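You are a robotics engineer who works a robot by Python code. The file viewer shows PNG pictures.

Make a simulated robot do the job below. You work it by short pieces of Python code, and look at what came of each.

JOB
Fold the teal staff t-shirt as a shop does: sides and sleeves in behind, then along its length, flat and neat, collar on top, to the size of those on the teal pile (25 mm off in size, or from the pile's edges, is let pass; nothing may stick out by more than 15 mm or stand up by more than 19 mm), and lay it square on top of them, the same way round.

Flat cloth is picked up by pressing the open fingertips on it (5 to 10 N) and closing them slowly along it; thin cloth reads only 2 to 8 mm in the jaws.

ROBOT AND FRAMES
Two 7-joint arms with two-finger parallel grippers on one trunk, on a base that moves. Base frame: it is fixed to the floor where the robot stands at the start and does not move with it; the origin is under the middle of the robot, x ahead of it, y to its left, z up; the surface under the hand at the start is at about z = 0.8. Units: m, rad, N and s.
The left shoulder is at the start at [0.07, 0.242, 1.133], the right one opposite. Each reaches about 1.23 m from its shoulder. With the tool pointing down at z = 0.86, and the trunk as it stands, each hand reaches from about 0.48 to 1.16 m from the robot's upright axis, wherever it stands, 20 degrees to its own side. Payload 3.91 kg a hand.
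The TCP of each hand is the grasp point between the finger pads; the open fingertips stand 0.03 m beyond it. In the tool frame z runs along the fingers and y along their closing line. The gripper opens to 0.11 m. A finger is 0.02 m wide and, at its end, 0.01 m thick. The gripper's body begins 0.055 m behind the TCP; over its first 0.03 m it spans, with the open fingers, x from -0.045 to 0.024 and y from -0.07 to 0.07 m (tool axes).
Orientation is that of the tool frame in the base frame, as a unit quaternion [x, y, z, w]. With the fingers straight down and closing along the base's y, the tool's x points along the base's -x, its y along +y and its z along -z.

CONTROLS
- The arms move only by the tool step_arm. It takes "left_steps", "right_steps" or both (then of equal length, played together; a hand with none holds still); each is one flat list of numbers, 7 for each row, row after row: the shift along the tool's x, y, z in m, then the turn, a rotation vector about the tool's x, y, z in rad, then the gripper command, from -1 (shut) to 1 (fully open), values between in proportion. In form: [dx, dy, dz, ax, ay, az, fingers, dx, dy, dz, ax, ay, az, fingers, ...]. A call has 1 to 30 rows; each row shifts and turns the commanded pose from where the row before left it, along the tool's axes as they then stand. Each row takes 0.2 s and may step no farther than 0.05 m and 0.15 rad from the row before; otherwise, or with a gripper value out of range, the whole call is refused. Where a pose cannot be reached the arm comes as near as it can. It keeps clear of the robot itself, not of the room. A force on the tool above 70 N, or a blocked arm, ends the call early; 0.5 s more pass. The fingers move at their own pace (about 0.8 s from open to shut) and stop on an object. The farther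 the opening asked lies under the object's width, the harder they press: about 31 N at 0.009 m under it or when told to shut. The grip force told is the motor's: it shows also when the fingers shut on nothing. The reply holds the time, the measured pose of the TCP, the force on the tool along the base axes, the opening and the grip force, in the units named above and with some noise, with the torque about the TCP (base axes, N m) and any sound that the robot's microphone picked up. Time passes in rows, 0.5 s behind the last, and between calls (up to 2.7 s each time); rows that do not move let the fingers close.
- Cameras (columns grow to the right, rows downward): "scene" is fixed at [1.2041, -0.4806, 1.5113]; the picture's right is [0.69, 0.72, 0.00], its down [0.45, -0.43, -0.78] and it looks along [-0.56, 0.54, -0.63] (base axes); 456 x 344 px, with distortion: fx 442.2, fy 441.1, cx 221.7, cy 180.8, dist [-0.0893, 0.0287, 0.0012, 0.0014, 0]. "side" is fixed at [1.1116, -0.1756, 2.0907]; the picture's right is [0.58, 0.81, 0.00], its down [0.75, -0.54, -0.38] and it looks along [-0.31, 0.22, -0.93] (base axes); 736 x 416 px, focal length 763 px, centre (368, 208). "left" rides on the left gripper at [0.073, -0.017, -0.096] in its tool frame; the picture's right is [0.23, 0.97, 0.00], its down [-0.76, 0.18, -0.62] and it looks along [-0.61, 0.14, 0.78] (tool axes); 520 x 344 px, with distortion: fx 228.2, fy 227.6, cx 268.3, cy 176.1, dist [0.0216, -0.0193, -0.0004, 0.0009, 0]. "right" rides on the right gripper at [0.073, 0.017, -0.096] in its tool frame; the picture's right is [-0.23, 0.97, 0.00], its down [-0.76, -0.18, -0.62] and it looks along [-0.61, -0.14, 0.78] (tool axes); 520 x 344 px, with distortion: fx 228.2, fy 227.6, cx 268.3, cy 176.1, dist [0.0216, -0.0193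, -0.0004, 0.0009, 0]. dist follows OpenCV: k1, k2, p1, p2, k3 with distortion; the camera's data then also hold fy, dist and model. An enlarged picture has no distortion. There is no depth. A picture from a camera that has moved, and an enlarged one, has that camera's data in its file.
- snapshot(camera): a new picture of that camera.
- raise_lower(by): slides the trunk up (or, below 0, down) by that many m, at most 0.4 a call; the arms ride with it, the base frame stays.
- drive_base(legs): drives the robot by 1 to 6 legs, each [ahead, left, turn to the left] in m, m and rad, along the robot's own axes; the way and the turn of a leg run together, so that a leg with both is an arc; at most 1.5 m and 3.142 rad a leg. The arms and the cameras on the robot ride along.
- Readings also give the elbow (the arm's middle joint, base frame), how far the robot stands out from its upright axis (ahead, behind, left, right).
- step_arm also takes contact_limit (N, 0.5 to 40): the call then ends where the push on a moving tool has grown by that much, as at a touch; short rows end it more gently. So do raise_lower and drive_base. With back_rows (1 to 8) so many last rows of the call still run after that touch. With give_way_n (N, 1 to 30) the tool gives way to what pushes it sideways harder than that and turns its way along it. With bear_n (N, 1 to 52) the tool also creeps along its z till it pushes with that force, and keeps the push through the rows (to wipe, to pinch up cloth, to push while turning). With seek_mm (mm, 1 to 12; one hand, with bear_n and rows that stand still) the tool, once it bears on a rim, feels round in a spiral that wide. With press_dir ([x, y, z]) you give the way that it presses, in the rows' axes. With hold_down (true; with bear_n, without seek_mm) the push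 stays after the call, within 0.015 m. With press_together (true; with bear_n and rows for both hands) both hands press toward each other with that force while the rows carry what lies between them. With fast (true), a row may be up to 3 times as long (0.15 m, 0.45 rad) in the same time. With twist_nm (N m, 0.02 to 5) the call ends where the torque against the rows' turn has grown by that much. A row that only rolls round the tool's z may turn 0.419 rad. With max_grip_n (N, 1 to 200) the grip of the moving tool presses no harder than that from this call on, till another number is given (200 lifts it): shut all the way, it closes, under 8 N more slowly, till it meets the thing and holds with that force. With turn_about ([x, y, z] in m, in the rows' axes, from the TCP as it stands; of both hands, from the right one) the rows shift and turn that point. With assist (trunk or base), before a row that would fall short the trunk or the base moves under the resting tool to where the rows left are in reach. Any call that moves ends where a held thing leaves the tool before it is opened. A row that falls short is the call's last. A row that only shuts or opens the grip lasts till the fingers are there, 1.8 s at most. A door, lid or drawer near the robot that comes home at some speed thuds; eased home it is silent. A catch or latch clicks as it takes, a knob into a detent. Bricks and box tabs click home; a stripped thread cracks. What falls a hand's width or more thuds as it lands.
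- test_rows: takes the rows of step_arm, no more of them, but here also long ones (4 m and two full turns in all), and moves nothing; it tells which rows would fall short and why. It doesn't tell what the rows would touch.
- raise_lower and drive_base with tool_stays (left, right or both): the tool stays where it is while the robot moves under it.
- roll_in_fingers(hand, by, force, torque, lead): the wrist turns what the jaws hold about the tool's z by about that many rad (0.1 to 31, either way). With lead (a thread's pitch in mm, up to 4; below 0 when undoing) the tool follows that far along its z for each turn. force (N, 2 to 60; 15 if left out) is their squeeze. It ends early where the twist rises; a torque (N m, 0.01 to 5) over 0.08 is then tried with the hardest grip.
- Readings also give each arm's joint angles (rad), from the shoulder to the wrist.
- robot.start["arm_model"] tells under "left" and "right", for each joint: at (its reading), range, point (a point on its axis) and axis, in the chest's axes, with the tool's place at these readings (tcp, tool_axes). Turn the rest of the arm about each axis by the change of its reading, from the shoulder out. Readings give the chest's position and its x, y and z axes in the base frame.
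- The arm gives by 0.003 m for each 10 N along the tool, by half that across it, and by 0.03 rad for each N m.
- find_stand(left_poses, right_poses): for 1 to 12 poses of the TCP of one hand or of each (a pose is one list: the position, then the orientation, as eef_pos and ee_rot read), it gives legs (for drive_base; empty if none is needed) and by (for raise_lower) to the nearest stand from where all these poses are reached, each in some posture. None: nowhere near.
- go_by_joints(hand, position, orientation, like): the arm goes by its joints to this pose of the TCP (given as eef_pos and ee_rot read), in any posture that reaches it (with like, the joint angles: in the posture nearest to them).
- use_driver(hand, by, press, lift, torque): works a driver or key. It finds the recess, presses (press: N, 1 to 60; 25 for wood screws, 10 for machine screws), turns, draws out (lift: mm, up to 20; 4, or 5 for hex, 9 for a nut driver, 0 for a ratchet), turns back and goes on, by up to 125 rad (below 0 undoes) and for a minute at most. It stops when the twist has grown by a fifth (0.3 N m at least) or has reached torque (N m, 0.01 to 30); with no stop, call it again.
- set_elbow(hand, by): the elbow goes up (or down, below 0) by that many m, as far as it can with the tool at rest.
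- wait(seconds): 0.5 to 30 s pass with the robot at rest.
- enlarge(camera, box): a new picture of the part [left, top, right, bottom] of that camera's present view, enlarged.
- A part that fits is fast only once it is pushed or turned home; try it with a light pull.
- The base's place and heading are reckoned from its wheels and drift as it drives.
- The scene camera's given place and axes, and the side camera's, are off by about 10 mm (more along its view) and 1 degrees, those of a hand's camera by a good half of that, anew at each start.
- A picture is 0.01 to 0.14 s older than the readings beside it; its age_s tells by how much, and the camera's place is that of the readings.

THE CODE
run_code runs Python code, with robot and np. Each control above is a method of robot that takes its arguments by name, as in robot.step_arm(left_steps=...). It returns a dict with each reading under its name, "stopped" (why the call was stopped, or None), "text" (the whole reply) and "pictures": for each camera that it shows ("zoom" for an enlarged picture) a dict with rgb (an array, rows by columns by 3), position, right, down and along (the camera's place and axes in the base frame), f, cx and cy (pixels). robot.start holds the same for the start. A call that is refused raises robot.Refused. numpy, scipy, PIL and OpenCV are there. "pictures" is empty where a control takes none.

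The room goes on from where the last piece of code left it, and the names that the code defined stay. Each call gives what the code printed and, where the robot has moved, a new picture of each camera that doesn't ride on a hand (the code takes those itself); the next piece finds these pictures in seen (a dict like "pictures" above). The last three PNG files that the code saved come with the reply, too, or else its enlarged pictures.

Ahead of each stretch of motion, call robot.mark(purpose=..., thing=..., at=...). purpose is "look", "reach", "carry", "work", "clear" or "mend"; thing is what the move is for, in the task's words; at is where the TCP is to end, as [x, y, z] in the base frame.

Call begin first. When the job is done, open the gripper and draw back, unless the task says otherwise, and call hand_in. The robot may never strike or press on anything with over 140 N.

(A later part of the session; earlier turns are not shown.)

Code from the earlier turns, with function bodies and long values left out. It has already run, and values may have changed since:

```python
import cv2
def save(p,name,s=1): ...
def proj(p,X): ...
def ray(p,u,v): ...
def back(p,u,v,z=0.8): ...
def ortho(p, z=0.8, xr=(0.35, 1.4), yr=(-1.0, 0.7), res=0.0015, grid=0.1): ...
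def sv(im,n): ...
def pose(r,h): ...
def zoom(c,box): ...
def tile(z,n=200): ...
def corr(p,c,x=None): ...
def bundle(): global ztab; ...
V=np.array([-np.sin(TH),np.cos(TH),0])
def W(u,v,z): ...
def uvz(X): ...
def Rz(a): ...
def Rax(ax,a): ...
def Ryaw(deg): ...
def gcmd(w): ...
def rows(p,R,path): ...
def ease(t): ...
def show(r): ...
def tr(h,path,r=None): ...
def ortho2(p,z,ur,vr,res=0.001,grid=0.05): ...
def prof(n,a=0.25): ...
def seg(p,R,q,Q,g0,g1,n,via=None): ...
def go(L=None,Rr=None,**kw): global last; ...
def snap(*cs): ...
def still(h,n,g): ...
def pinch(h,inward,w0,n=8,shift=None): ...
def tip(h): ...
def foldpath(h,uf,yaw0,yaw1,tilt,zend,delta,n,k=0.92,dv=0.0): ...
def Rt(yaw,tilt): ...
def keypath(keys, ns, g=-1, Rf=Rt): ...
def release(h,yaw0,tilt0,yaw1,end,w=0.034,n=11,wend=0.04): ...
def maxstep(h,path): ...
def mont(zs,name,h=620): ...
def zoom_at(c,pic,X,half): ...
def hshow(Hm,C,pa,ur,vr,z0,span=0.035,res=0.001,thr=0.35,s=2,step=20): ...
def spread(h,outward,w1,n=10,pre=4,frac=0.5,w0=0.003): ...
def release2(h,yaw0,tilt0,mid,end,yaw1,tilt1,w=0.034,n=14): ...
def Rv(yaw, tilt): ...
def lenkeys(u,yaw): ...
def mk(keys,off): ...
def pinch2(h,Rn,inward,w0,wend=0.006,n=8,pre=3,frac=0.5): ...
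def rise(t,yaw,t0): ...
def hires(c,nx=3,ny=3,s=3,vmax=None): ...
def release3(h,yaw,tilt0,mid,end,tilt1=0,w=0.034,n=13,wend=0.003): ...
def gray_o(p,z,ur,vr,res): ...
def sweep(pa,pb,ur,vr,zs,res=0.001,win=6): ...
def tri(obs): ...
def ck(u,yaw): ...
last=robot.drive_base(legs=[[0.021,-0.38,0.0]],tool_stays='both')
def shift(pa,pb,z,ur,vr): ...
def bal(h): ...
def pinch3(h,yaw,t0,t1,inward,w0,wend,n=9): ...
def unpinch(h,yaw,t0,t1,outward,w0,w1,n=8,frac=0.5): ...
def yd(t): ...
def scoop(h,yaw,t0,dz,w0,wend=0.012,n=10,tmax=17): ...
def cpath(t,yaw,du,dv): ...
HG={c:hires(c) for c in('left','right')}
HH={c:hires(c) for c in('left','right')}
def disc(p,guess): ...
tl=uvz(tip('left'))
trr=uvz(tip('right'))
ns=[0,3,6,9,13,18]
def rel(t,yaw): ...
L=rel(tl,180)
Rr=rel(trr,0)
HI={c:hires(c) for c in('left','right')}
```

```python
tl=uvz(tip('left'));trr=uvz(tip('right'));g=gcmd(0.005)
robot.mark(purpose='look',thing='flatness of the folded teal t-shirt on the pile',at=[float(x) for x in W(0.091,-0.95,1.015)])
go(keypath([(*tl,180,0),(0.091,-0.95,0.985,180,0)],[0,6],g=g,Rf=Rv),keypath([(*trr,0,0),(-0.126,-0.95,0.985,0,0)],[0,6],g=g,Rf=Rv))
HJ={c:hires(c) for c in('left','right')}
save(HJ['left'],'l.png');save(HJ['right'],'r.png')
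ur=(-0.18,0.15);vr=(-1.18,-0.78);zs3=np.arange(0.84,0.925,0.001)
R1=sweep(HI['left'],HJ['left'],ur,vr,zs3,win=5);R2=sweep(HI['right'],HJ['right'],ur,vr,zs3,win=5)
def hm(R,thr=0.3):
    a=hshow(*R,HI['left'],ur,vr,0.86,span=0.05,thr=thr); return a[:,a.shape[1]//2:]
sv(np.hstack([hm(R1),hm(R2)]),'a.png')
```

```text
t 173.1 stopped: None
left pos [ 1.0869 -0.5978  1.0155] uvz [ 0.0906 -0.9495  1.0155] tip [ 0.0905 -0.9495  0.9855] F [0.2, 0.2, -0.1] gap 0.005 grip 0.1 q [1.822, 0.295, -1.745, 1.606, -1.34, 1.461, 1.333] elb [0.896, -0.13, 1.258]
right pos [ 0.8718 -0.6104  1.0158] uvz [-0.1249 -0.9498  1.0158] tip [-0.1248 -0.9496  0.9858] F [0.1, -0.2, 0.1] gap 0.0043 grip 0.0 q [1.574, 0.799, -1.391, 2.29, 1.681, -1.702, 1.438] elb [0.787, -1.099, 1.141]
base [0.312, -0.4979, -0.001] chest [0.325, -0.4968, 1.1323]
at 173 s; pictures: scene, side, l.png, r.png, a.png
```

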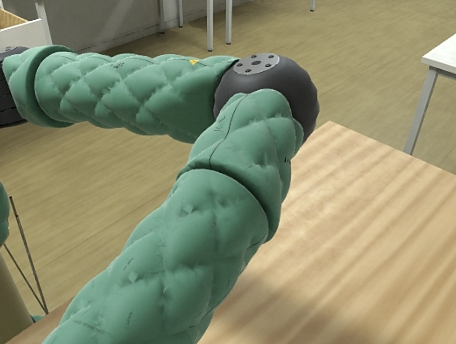

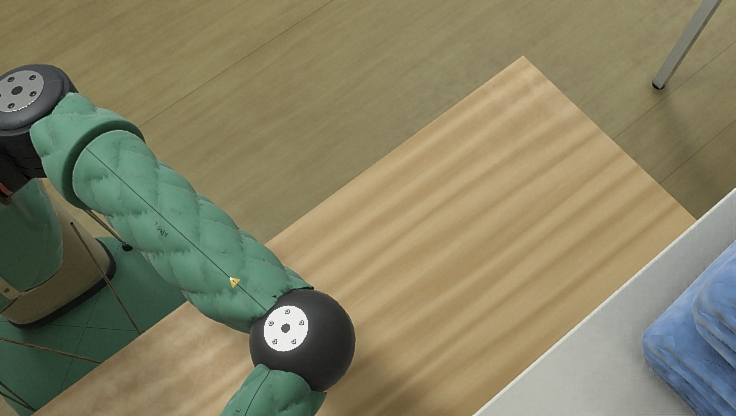

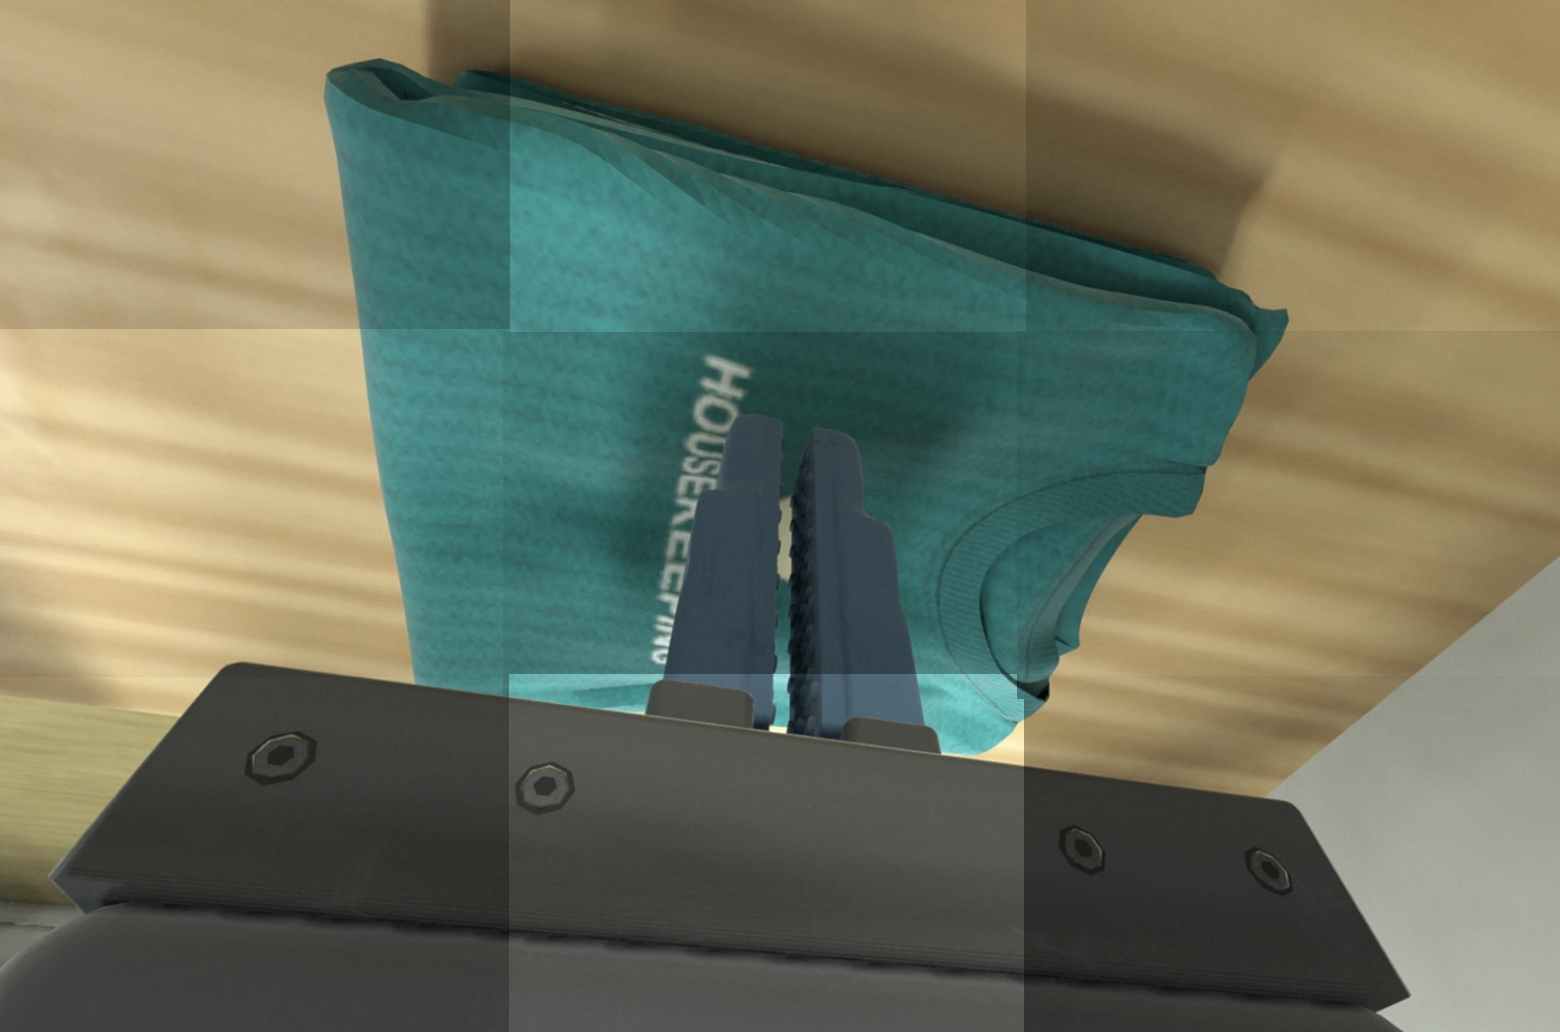

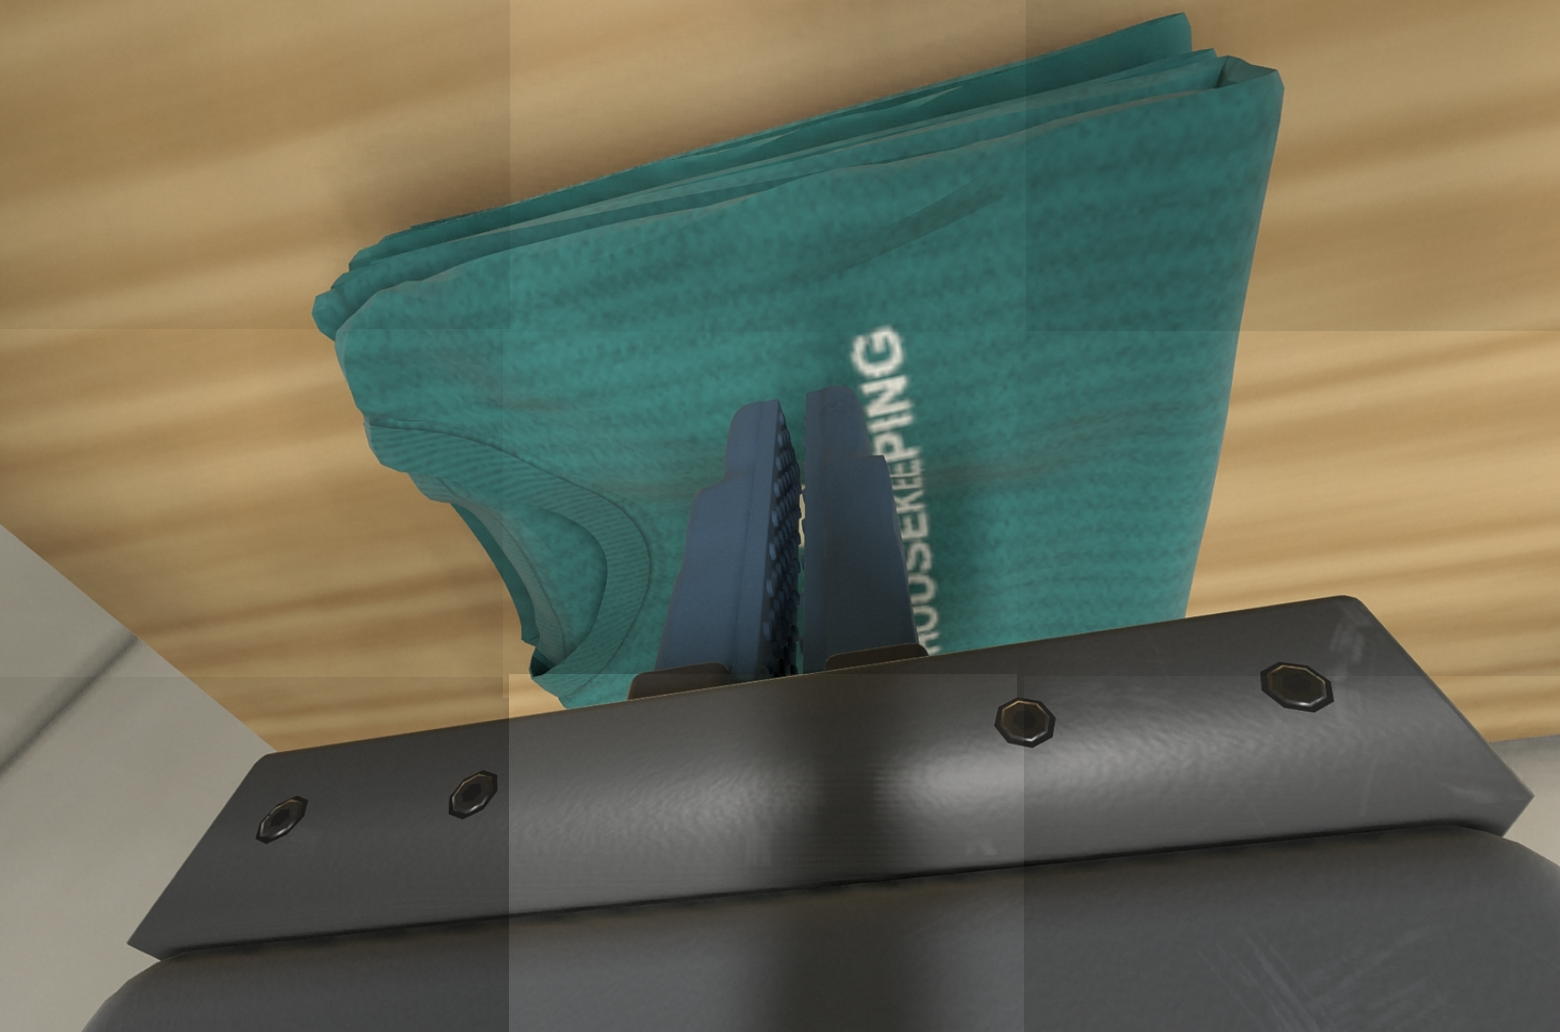

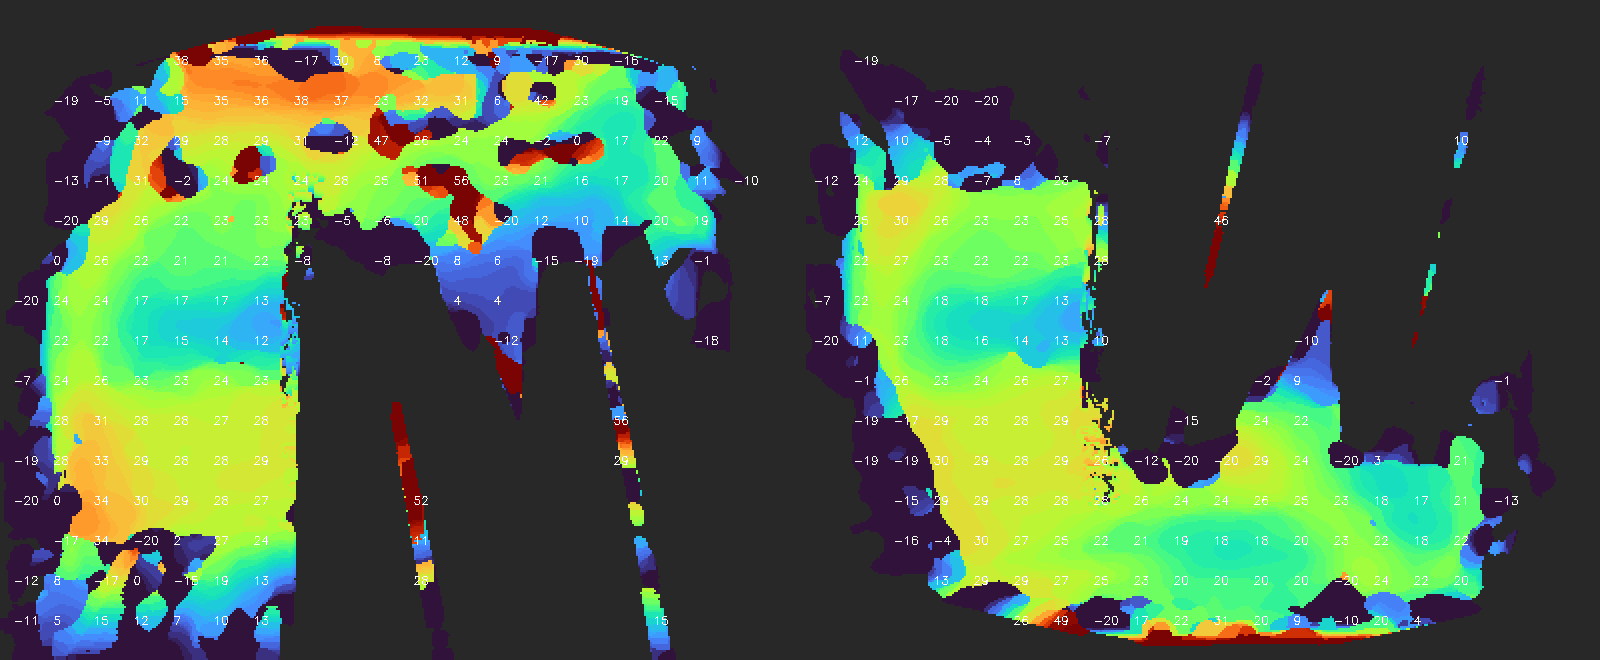

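```python
print('far hem corner',tri([(HI['left'],(1004,239)),(HJ['left'],(1284,310))]))
print('far shoulder',tri([(HI['left'],(964,268)),(HJ['left'],(1254,338))]))
print('far collar seam',tri([(HI['left'],(948,413)),(HJ['left'],(1205,467))]))
print('far collar tip',tri([(HI['left'],(942,465)),(HJ['left'],(1193,514))]))
print('near hem corner',tri([(HI['right'],(604,232)),(HJ['right'],(315,300))]))
print('near collar tip',tri([(HI['right'],(622,386)),(HJ['right'],(371,455))]))
for px in [(326,92),(330,72),(380,59),(340,180),(365,370)]: print('L',px,[uvz(back(HJ['left'],*px,z)).round(3)[:2] for z in (0.87,0.88,0.89,0.90)])
for px in [(1282,88),(1277,70),(1228,56),(1240,350),(1213,49)]: print('R',px,[uvz(back(HJ['right'],*px,z)).round(3)[:2] for z in (0.85,0.87,0.88,0.89)])
z1=zoom('left',[90,0,210,80]);z2=zoom('left',[340,70,460,190]);z3=zoom('right',[90,70,210,190])
mont([z1,z2,z3],'a.png',560)
```

```text
far hem corner (array([ 0.1183, -1.129 ,  0.8637]), array([0.0004, 0.0004]))
far shoulder (array([ 0.1094, -1.1155,  0.8759]), array([0.0003, 0.0003]))
far collar seam (array([ 0.0571, -1.1291,  0.8777]), array([0.0005, 0.0005]))
far collar tip (array([ 0.038 , -1.1327,  0.884 ]), array([0.0004, 0.0004]))
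near hem corner (array([-0.1506, -1.1249,  0.8666]), array([0.0002, 0.0002]))
near collar tip (array([-0.0944, -1.1387,  0.8733]), array([0.0038, 0.0038]))
L (326, 92) [array([ 0.113, -0.803]), array([ 0.116, -0.809]), array([ 0.118, -0.814]), array([ 0.12, -0.82])]
L (330, 72) [array([ 0.119, -0.805]), array([ 0.121, -0.811]), array([ 0.123, -0.816]), array([ 0.125, -0.822])]
L (380, 59) [array([ 0.125, -0.82 ]), array([ 0.127, -0.825]), array([ 0.129, -0.83 ]), array([ 0.131, -0.834])]
L (340, 180) [array([ 0.089, -0.803]), array([ 0.092, -0.808]), array([ 0.096, -0.814]), array([ 0.099, -0.819])]
L (365, 370) [array([ 0.021, -0.8  ]), array([ 0.027, -0.805]), array([ 0.033, -0.811]), array([ 0.04 , -0.817])]
R (1282, 88) [array([-0.138, -0.787]), array([-0.142, -0.798]), array([-0.145, -0.804]), array([-0.147, -0.809])]
R (1277, 70) [array([-0.143, -0.789]), array([-0.147, -0.8  ]), array([-0.15 , -0.806]), array([-0.152, -0.811])]
R (1228, 56) [array([-0.151, -0.805]), array([-0.154, -0.815]), array([-0.156, -0.82 ]), array([-0.158, -0.825])]
R (1240, 350) [array([-0.045, -0.785]), array([-0.056, -0.797]), array([-0.062, -0.802]), array([-0.068, -0.808])]
R (1213, 49) [array([-0.154, -0.81 ]), array([-0.157, -0.82 ]), array([-0.159, -0.824]), array([-0.161, -0.829])]
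at 173 s; pictures: none, as the robot has not moved
```

View /workdir/runs/start0/a.png

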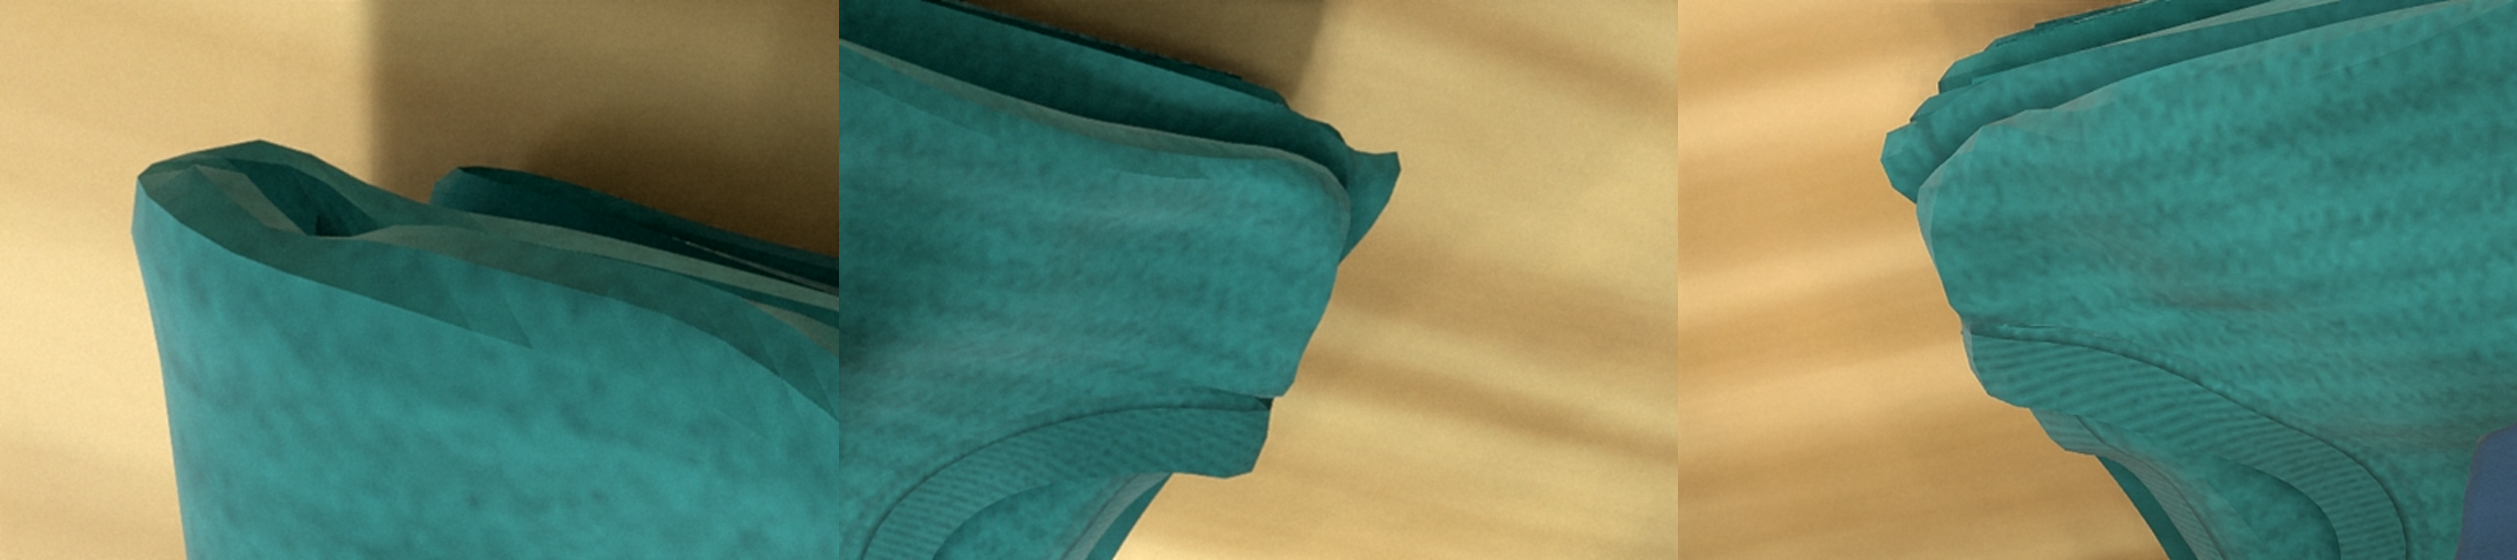

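```python
tl=uvz(tip('left'));trr=uvz(tip('right'));g=gcmd(0.005)
L=keypath([(*tl,180,0),(0.072,-1.055,0.925,180,1.5),(0.068,-1.070,0.873,180,2)],[0,5,9],g=g,Rf=Rv)
Rr=keypath([(*trr,0,0),(-0.114,-1.055,0.925,0,1.5),(-0.112,-1.070,0.873,0,2)],[0,5,9],g=g,Rf=Rv)
print(maxstep('left',L),robot.test_rows(left_steps=rows(*pose(last,'left'),L),right_steps=rows(*pose(last,'right'),Rr))['text'])
robot.mark(purpose='work',thing='smooth the collar end of the folded teal t-shirt flat',at=[float(x) for x in W(0.068,-1.115,0.898)])
go(L,Rr)
go(still('left',6,g),still('right',6,g),bear_n=5)
bal('left');bal('right')
mont([zoom('left',[130,40,430,240]),zoom('right',[100,40,400,240])],'a.png',550)
```

```text
(np.float64(0.0338), np.float64(0.007)) every row is in reach
t 175.4 stopped: None
left pos [ 1.0721 -0.7203  0.9029] uvz [ 0.0688 -1.071   0.9029] tip [ 0.0688 -1.0699  0.8729] F [-0.1, 0.9, 0.7] gap 0.005 grip 0.3 q [1.716, 0.065, -1.817, 1.457, -1.412, 1.382, 1.414] elb [0.921, -0.253, 1.202]
right pos [ 0.8907 -0.7314  0.9032] uvz [-0.1129 -1.0717  0.9032] tip [-0.1129 -1.0707  0.8732] F [0.1, 0.3, 0.5] gap 0.0043 grip 0.2 q [1.414, 1.061, -1.466, 2.292, 1.492, -1.567, 1.176] elb [0.677, -1.191, 1.09]
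base [0.312, -0.4979, -0.001] chest [0.3243, -0.4991, 1.1318]
t 176.9 stopped: None
left pos [ 1.0721 -0.7196  0.8996] uvz [ 0.0688 -1.0703  0.8996] tip [ 0.0689 -1.0692  0.8696] F [0.1, 0.1, 3.8] gap 0.005 grip 0.1 q [1.712, 0.065, -1.819, 1.456, -1.415, 1.379, 1.414] elb [0.921, -0.253, 1.2]
right pos [ 0.8904 -0.7308  0.8982] uvz [-0.1132 -1.0711  0.8982] tip [-0.1132 -1.0701  0.8682] F [0.6, -0.1, 3.2] gap 0.0045 grip 0.1 q [1.407, 1.059, -1.47, 2.292, 1.482, -1.562, 1.176] elb [0.677, -1.19, 1.088]
base [0.312, -0.4978, -0.001] chest [0.3239, -0.4989, 1.1318]
left load offset along v (mm) 5.5 along u 10.1 [0.1 0.1 3.8] [ 0.03 -0.04  0.01]
right load offset along v (mm) -2.3 along u -15.1 [ 0.6 -0.1  3.2] [-0.01  0.03  0.02]
at 177 s; pictures: scene, side, a.png
```

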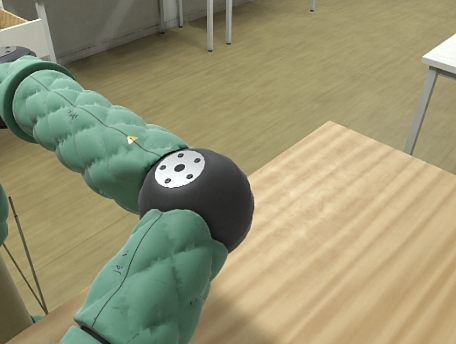

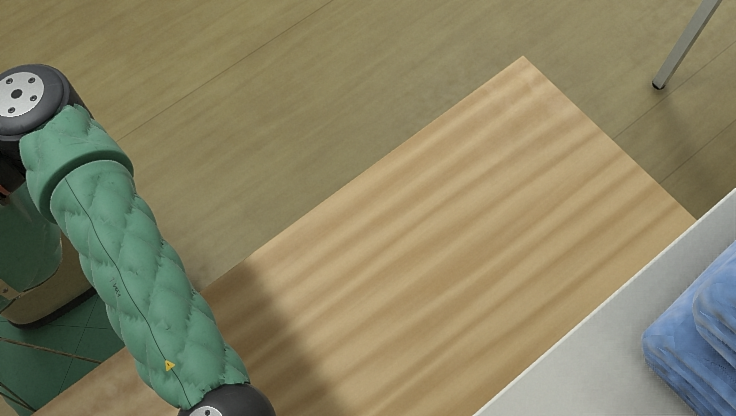

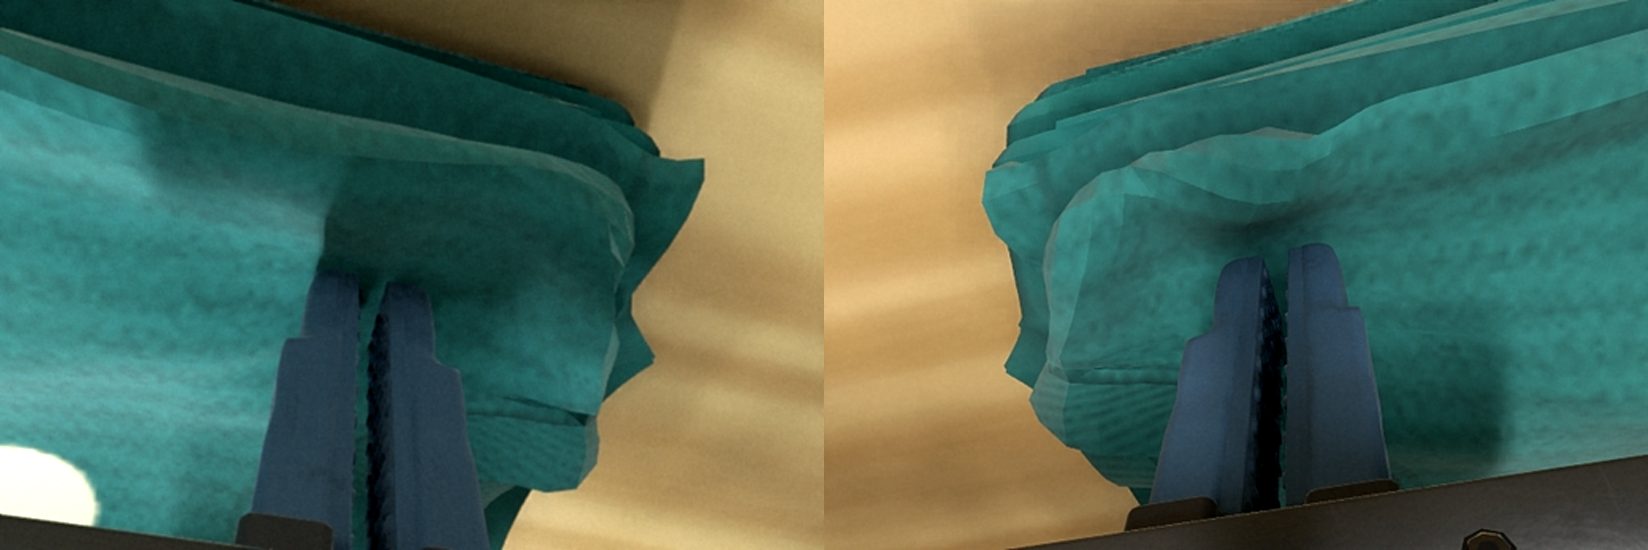

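```python
def crop(p,x0,y0,x1,y1,s=4):
    im=cv2.resize(p['rgb'][y0:y1,x0:x1],None,fx=s,fy=s,interpolation=cv2.INTER_CUBIC).astype(float); return np.clip((im-10)*1.6,0,255).astype(np.uint8)
sv(np.hstack([crop(HJ['right'],440,500,660,720),crop(HJ['left'],950,540,1170,760)]),'a.png')
mont([zoom('left',[300,110,390,240]),zoom('right',[140,90,230,220])],'b.png',800)
```

```text
at 177 s; pictures: a.png
```

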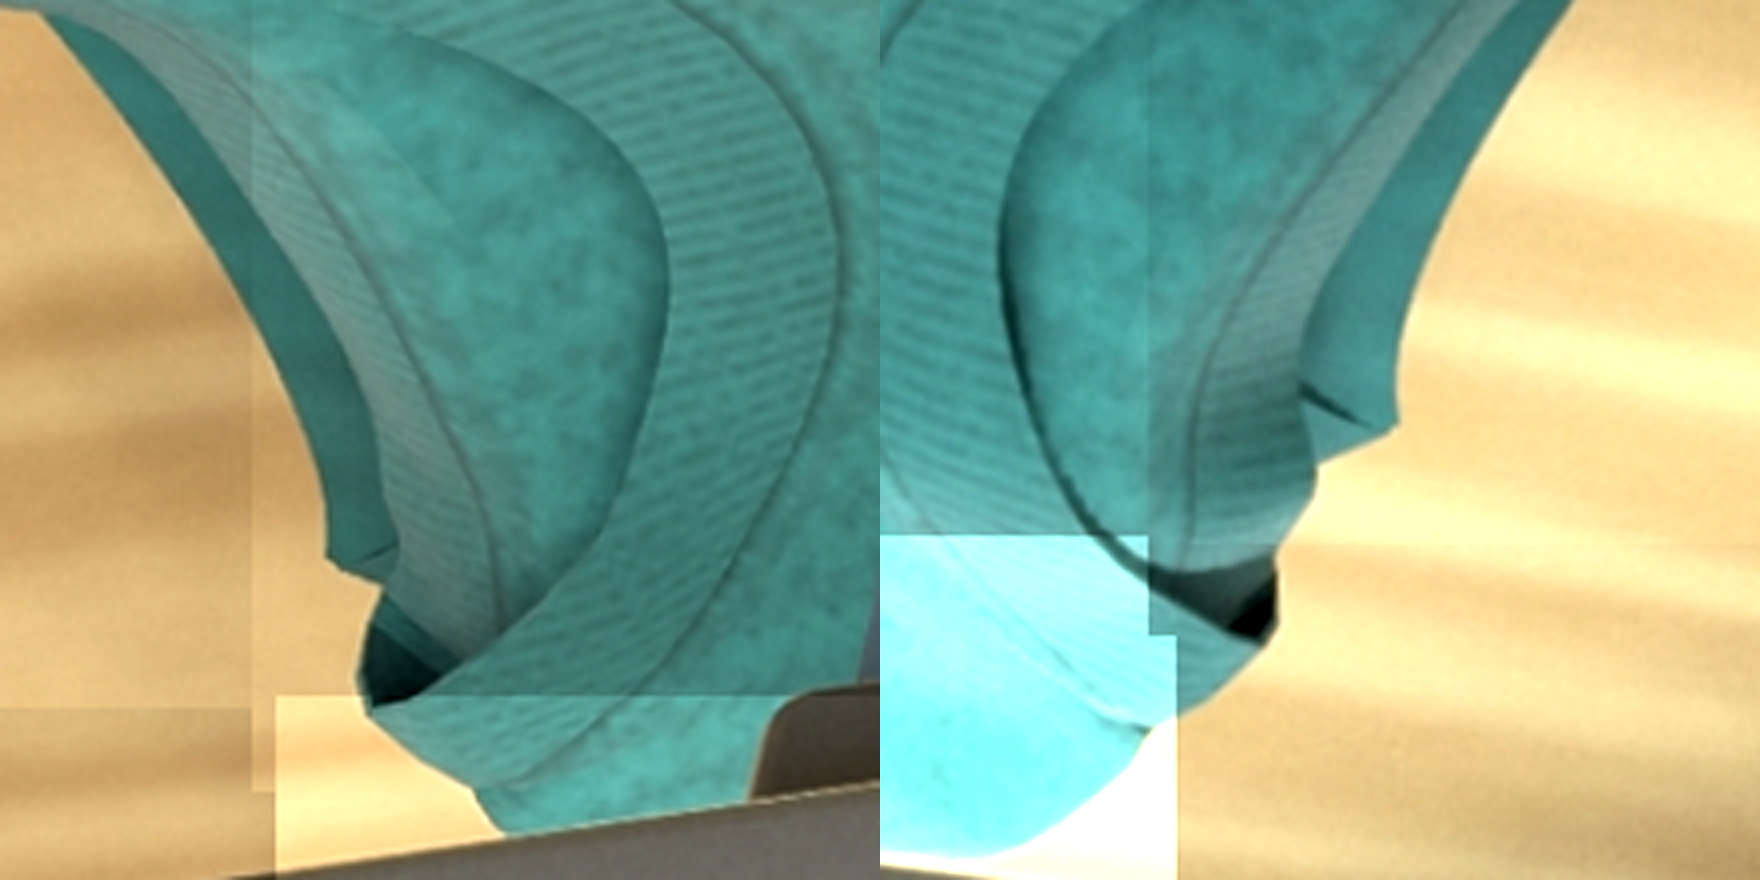

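```python
robot.mark(purpose='mend',thing='free the bent collar tips of the folded teal t-shirt',at=[float(x) for x in W(0.068,-1.064,0.899)])
go(spread('left',-V,0.048,n=5,pre=1,frac=0.28,w0=0.005),spread('right',-V,0.048,n=5,pre=1,frac=0.26,w0=0.005),bear_n=5)
bal('left');bal('right')
go(pinch3('left',180,2,6,V,0.048,0.008,n=8)[:-1],pinch3('right',0,2,6,V,0.048,0.008,n=8)[:-1],bear_n=6)
mont([zoom('left',[130,40,430,240]),zoom('right',[100,40,400,240])],'a.png',550)
```

```text
t 178.8 stopped: None
left pos [ 1.0724 -0.7311  0.8987] uvz [ 0.0685 -1.0818  0.8987] tip [ 0.0686 -1.0806  0.8687] F [-0.6, 1.5, 5.0] gap 0.0475 grip 0.1 q [1.71, 0.04, -1.82, 1.431, -1.414, 1.386, 1.421] elb [0.921, -0.266, 1.199]
right pos [ 0.8911 -0.7409  0.8976] uvz [-0.1131 -1.0812  0.8976] tip [-0.113  -1.0803  0.8676] F [-0.6, 2.7, 4.5] gap 0.0473 grip 0.0 q [1.401, 1.08, -1.466, 2.288, 1.484, -1.559, 1.152] elb [0.668, -1.196, 1.088]
base [0.312, -0.4978, 0.0] chest [0.3233, -0.4985, 1.1318]
left load offset along v (mm) 1.4 along u 7.7 [-0.6  1.5  5. ] [ 0.06 -0.02 -0.01]
right load offset along v (mm) 2.9 along u 6.4 [-0.6  2.7  4.5] [ 0.1  -0.01  0.  ]
t 185.7 stopped: None
left pos [ 1.0708 -0.7154  0.8983] uvz [ 0.0678 -1.066   0.8983] tip [ 0.0678 -1.0629  0.8685] F [0.4, -2.5, 6.7] gap 0.0073 grip 5.5 q [1.723, 0.047, -1.836, 1.442, -1.407, 1.429, 1.408] elb [0.92, -0.262, 1.205]
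right pos [ 0.8906 -0.7249  0.8976] uvz [-0.1127 -1.0652  0.8976] tip [-0.1127 -1.0622  0.8678] F [0.5, -1.6, 5.6] gap 0.0022 grip 28.0 q [1.382, 1.07, -1.445, 2.286, 1.51, -1.506, 1.15] elb [0.671, -1.194, 1.082]
base [0.312, -0.4978, -0.001] chest [0.3235, -0.4994, 1.1318]
at 186 s; pictures: scene, side, a.png
```

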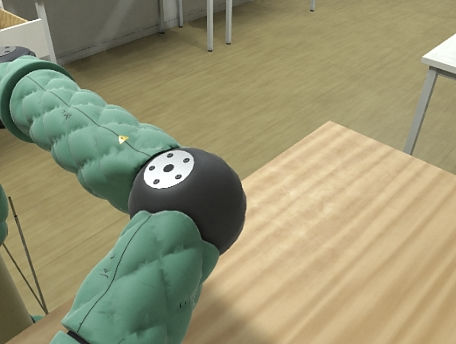

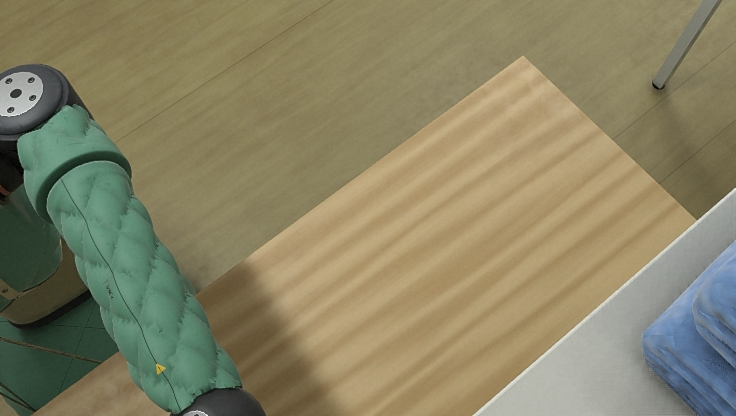

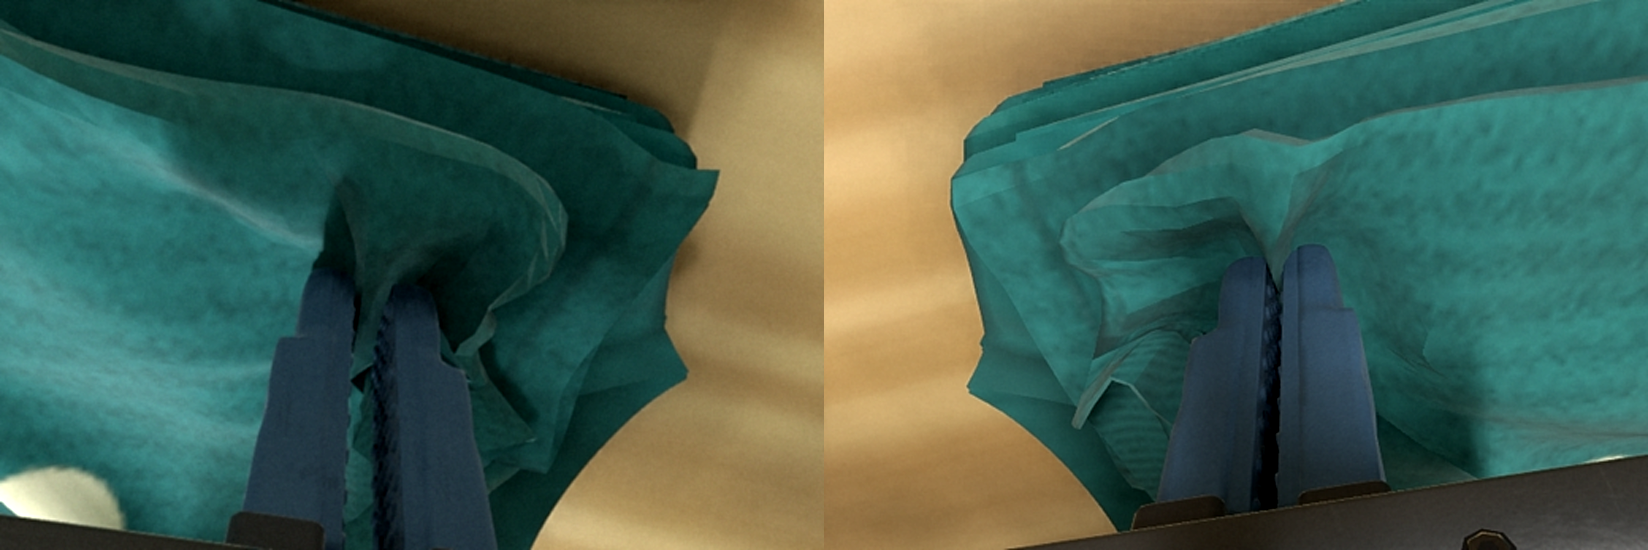

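```python
z1=zoom('left',[290,70,400,230]);z2=zoom('right',[130,70,240,230])
ims=[cv2.resize(np.ascontiguousarray(z['rgb']),None,fx=850/z['rgb'].shape[0],fy=850/z['rgb'].shape[0],interpolation=cv2.INTER_CUBIC) for z in(z1,z2)]
sv(np.clip((np.hstack(ims).astype(float)-15)*1.9,0,255).astype(np.uint8),'a.png')
sv(np.hstack([ortho2(corr(z,c),0.868,ur_,(-1.19,-1.05),0.00025,grid=0.02) for z,c,ur_ in[(z1,'left',(-0.02,0.14)),(z2,'right',(-0.18,-0.02))]]),'b.png')
```

```text
at 186 s; pictures: b.png
```

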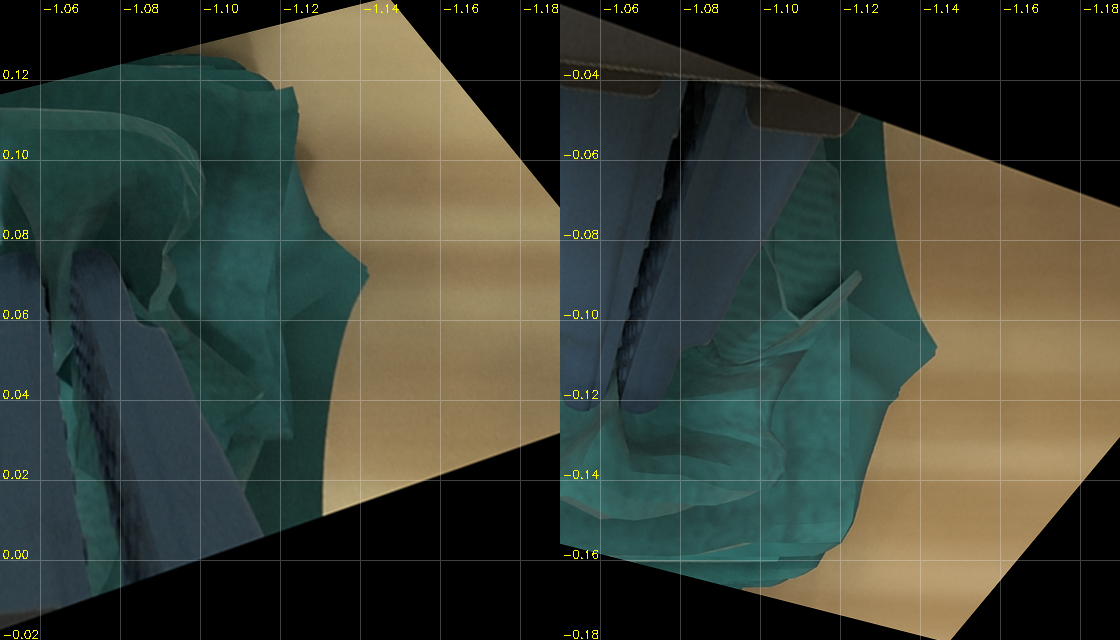

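View /workdir/runs/start0/a.png

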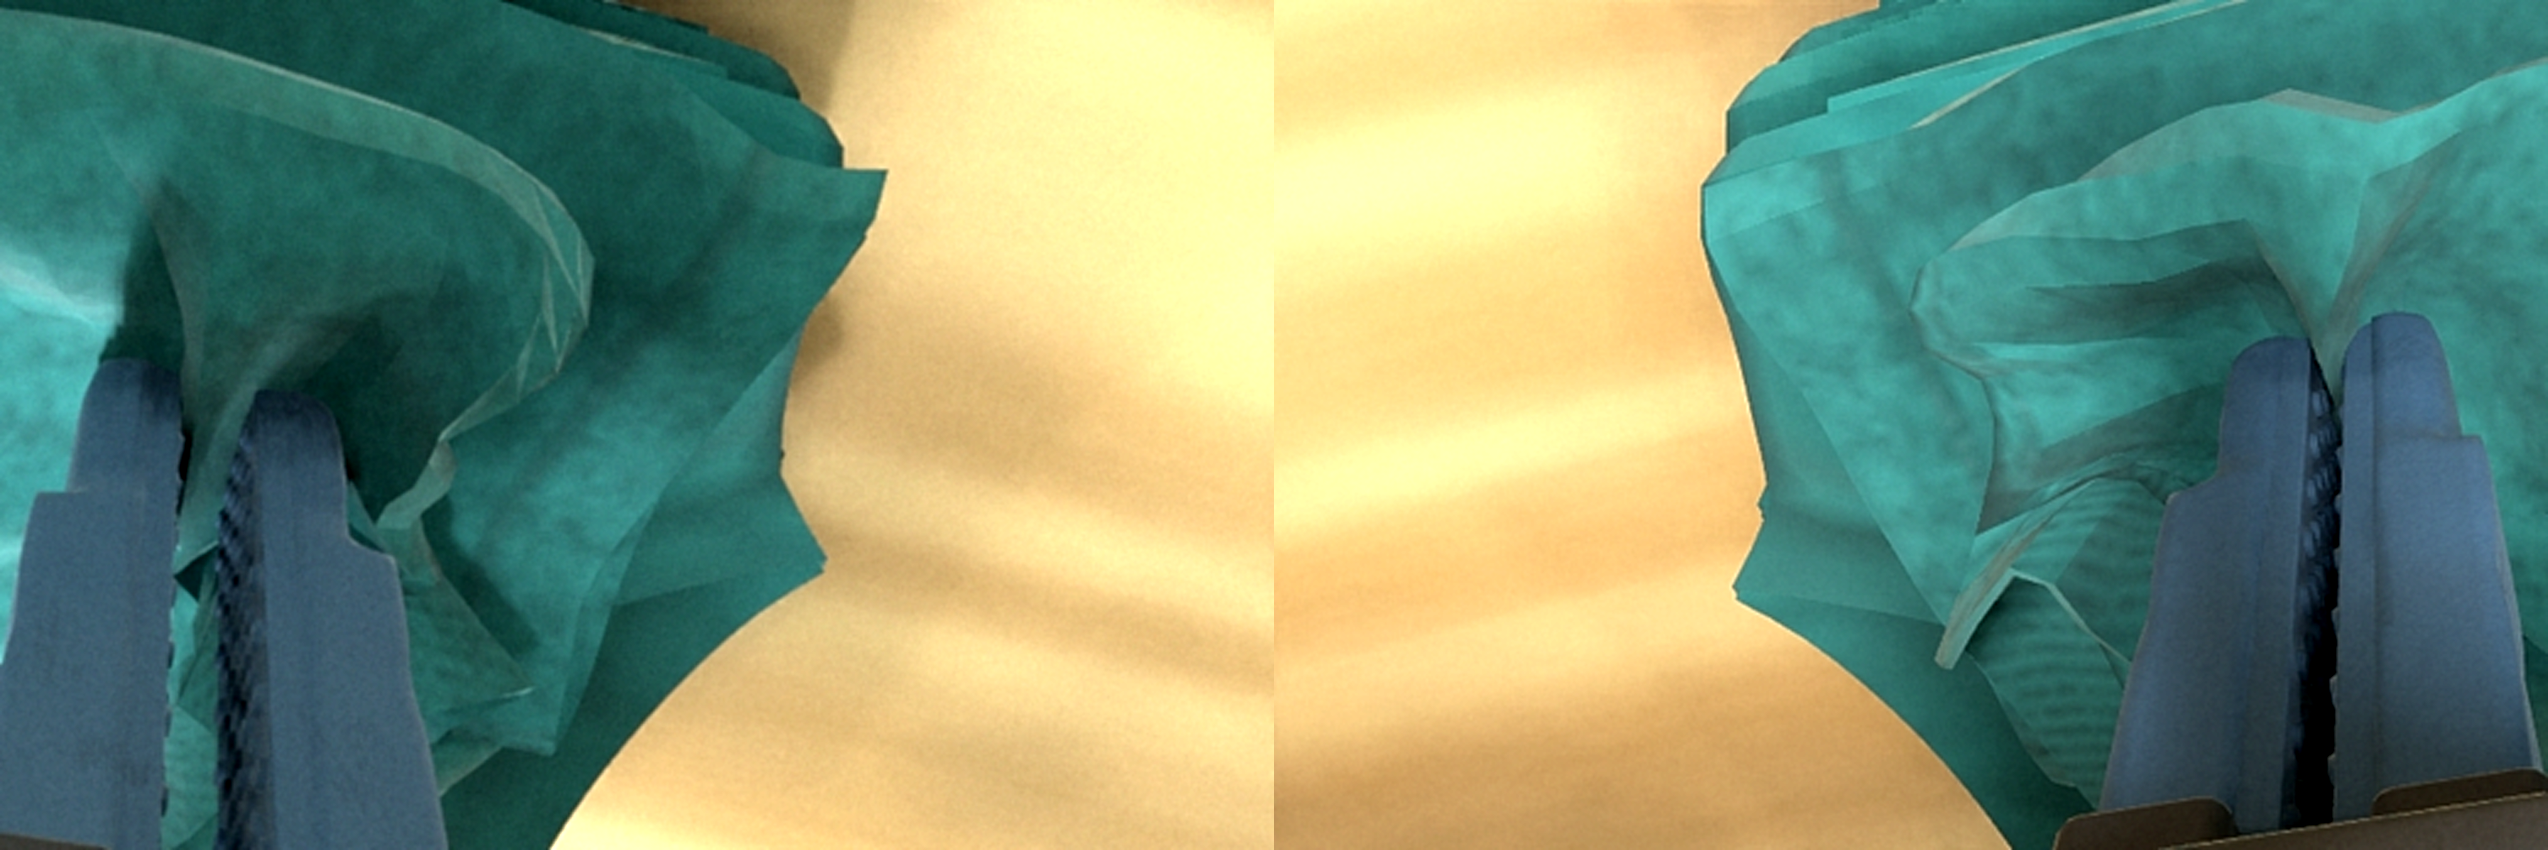

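```python
def unp2(h,yaw,w0):
    t=tip(h); out=[]; ws=np.r_[np.linspace(w0,0.048,8)[1:],np.linspace(0.048,0.09,7)[1:]]
    for i,w in enumerate(ws):
        R=Rv(yaw,np.interp(w,[w0,0.03,0.09],[6,3,2.5])); d=0.5*(w-w0)+0.006*min(1,(w-w0)/0.04)
        out.append((t-V*d-0.03*R[:,2],R,gcmd(w)))
    return out
robot.mark(purpose='work',thing='smooth the collar end of the folded teal t-shirt flat',at=[float(x) for x in W(0.068,-1.11,0.898)])
go(unp2('left',180,0.007),unp2('right',0,0.004),bear_n=4)
mont([zoom('left',[130,40,430,240]),zoom('right',[100,40,400,240])],'a.png',550)
```

```text
t 188.8 stopped: None
left pos [ 1.0749 -0.7598  0.8964] uvz [ 0.0693 -1.1106  0.8964] tip [ 0.0693 -1.109   0.8664] F [-1.1, 1.9, 3.1] gap 0.0898 grip 0.8 q [1.7, -0.017, -1.813, 1.363, -1.407, 1.405, 1.405] elb [0.92, -0.297, 1.193]
right pos [ 0.8928 -0.771   0.8952] uvz [-0.1131 -1.1114  0.8952] tip [-0.1132 -1.1099  0.8652] F [0.0, 2.3, 3.6] gap 0.0901 grip 1.5 q [1.379, 1.14, -1.445, 2.279, 1.496, -1.543, 1.077] elb [0.639, -1.213, 1.0881]
base [0.312, -0.4978, 0.0] chest [0.3237, -0.4991, 1.1318]
at 189 s; pictures: scene, side, a.png
```

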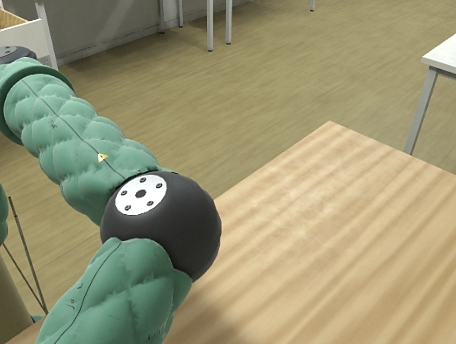

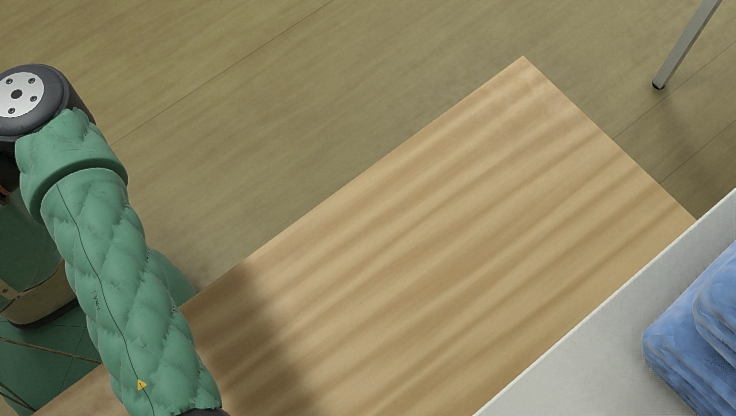

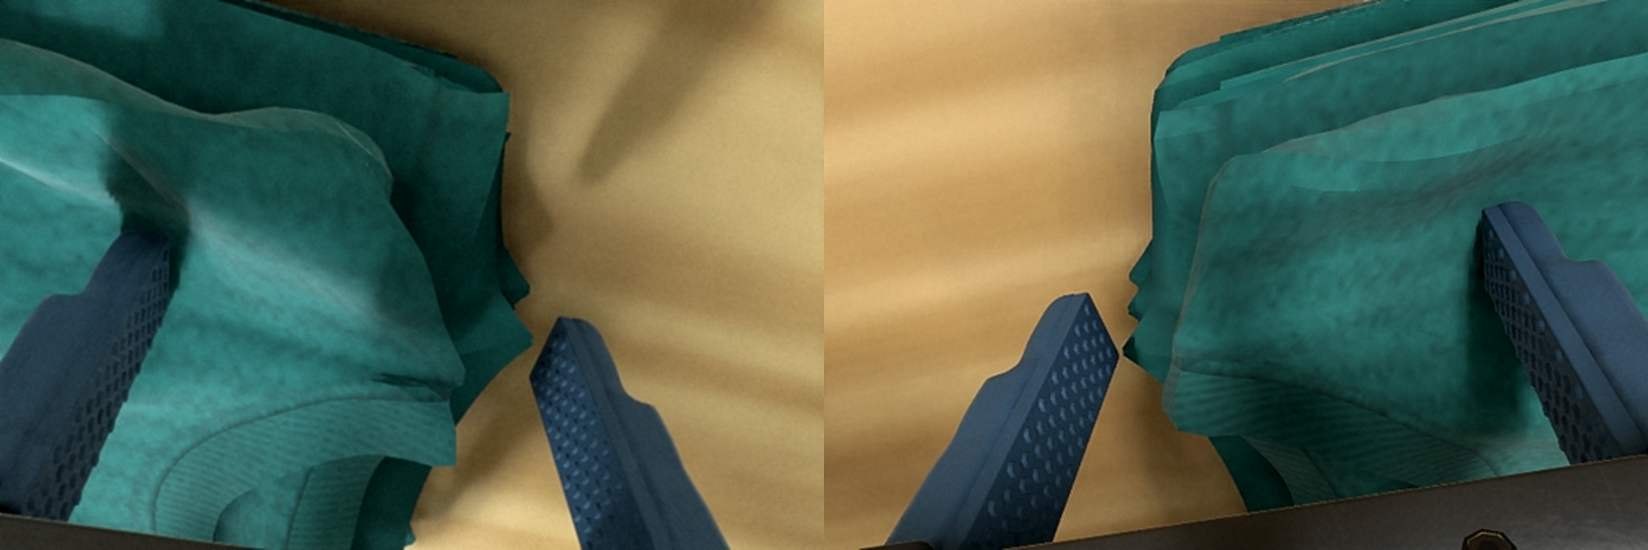

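```python
tl=uvz(tip('left'));trr=uvz(tip('right'))
HK0={c:hires(c) for c in('left','right')}
L=keypath([(*tl,180,2.5),(tl[0],tl[1],0.895,180,2.5),(0.085,-1.135,0.975,180,6)],[0,3,8],Rf=Rv)
Rr=keypath([(*trr,0,2.5),(trr[0],trr[1],0.895,0,2.5),(-0.125,-1.175,0.965,0,16)],[0,3,8],Rf=Rv)
ws=[.09,.09,.09,.09,.07,.04,.015,.005]
L=[(a,R,gcmd(w)) for (a,R,_),w in zip(L,ws)];Rr=[(a,R,gcmd(w)) for (a,R,_),w in zip(Rr,ws)]
print(robot.test_rows(left_steps=rows(*pose(last,'left'),L),right_steps=rows(*pose(last,'right'),Rr))['text'])
robot.mark(purpose='clear',thing='collar end of the folded teal t-shirt',at=[float(x) for x in L[-1][0]])
go(L,Rr)
HK={c:hires(c) for c in('left','right')}
save(HK['left'],'l.png');save(HK['right'],'r.png')
sv(np.hstack([ortho2(HK[c],0.875,(-0.2,0.17),(-1.22,-0.85),0.0006) for c in ['left','right']]),'c.png')
```

```text
every row is in reach
t 190.9 stopped: None
left pos [ 1.0916 -0.7859  1.0038] uvz [ 0.0845 -1.1376  1.0038] tip [ 0.0845 -1.1346  0.9739] F [0.0, 0.3, -0.1] gap 0.0058 grip 0.0 q [1.794, -0.079, -1.747, 1.241, -1.323, 1.553, 1.346] elb [0.908, -0.331, 1.245]
right pos [ 0.8857 -0.8434  0.993 ] uvz [-0.1243 -1.1832  0.993 ] tip [-0.1244 -1.1751  0.9641] F [-0.2, 0.1, -0.2] gap 0.0056 grip 0.1 q [1.421, 1.337, -1.29, 2.244, 1.798, -1.492, 0.853] elb [0.5439, -1.255, 1.119]
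base [0.312, -0.4978, -0.001] chest [0.3238, -0.501, 1.1317]
at 191 s; pictures: scene, side, l.png, r.png, c.png
```

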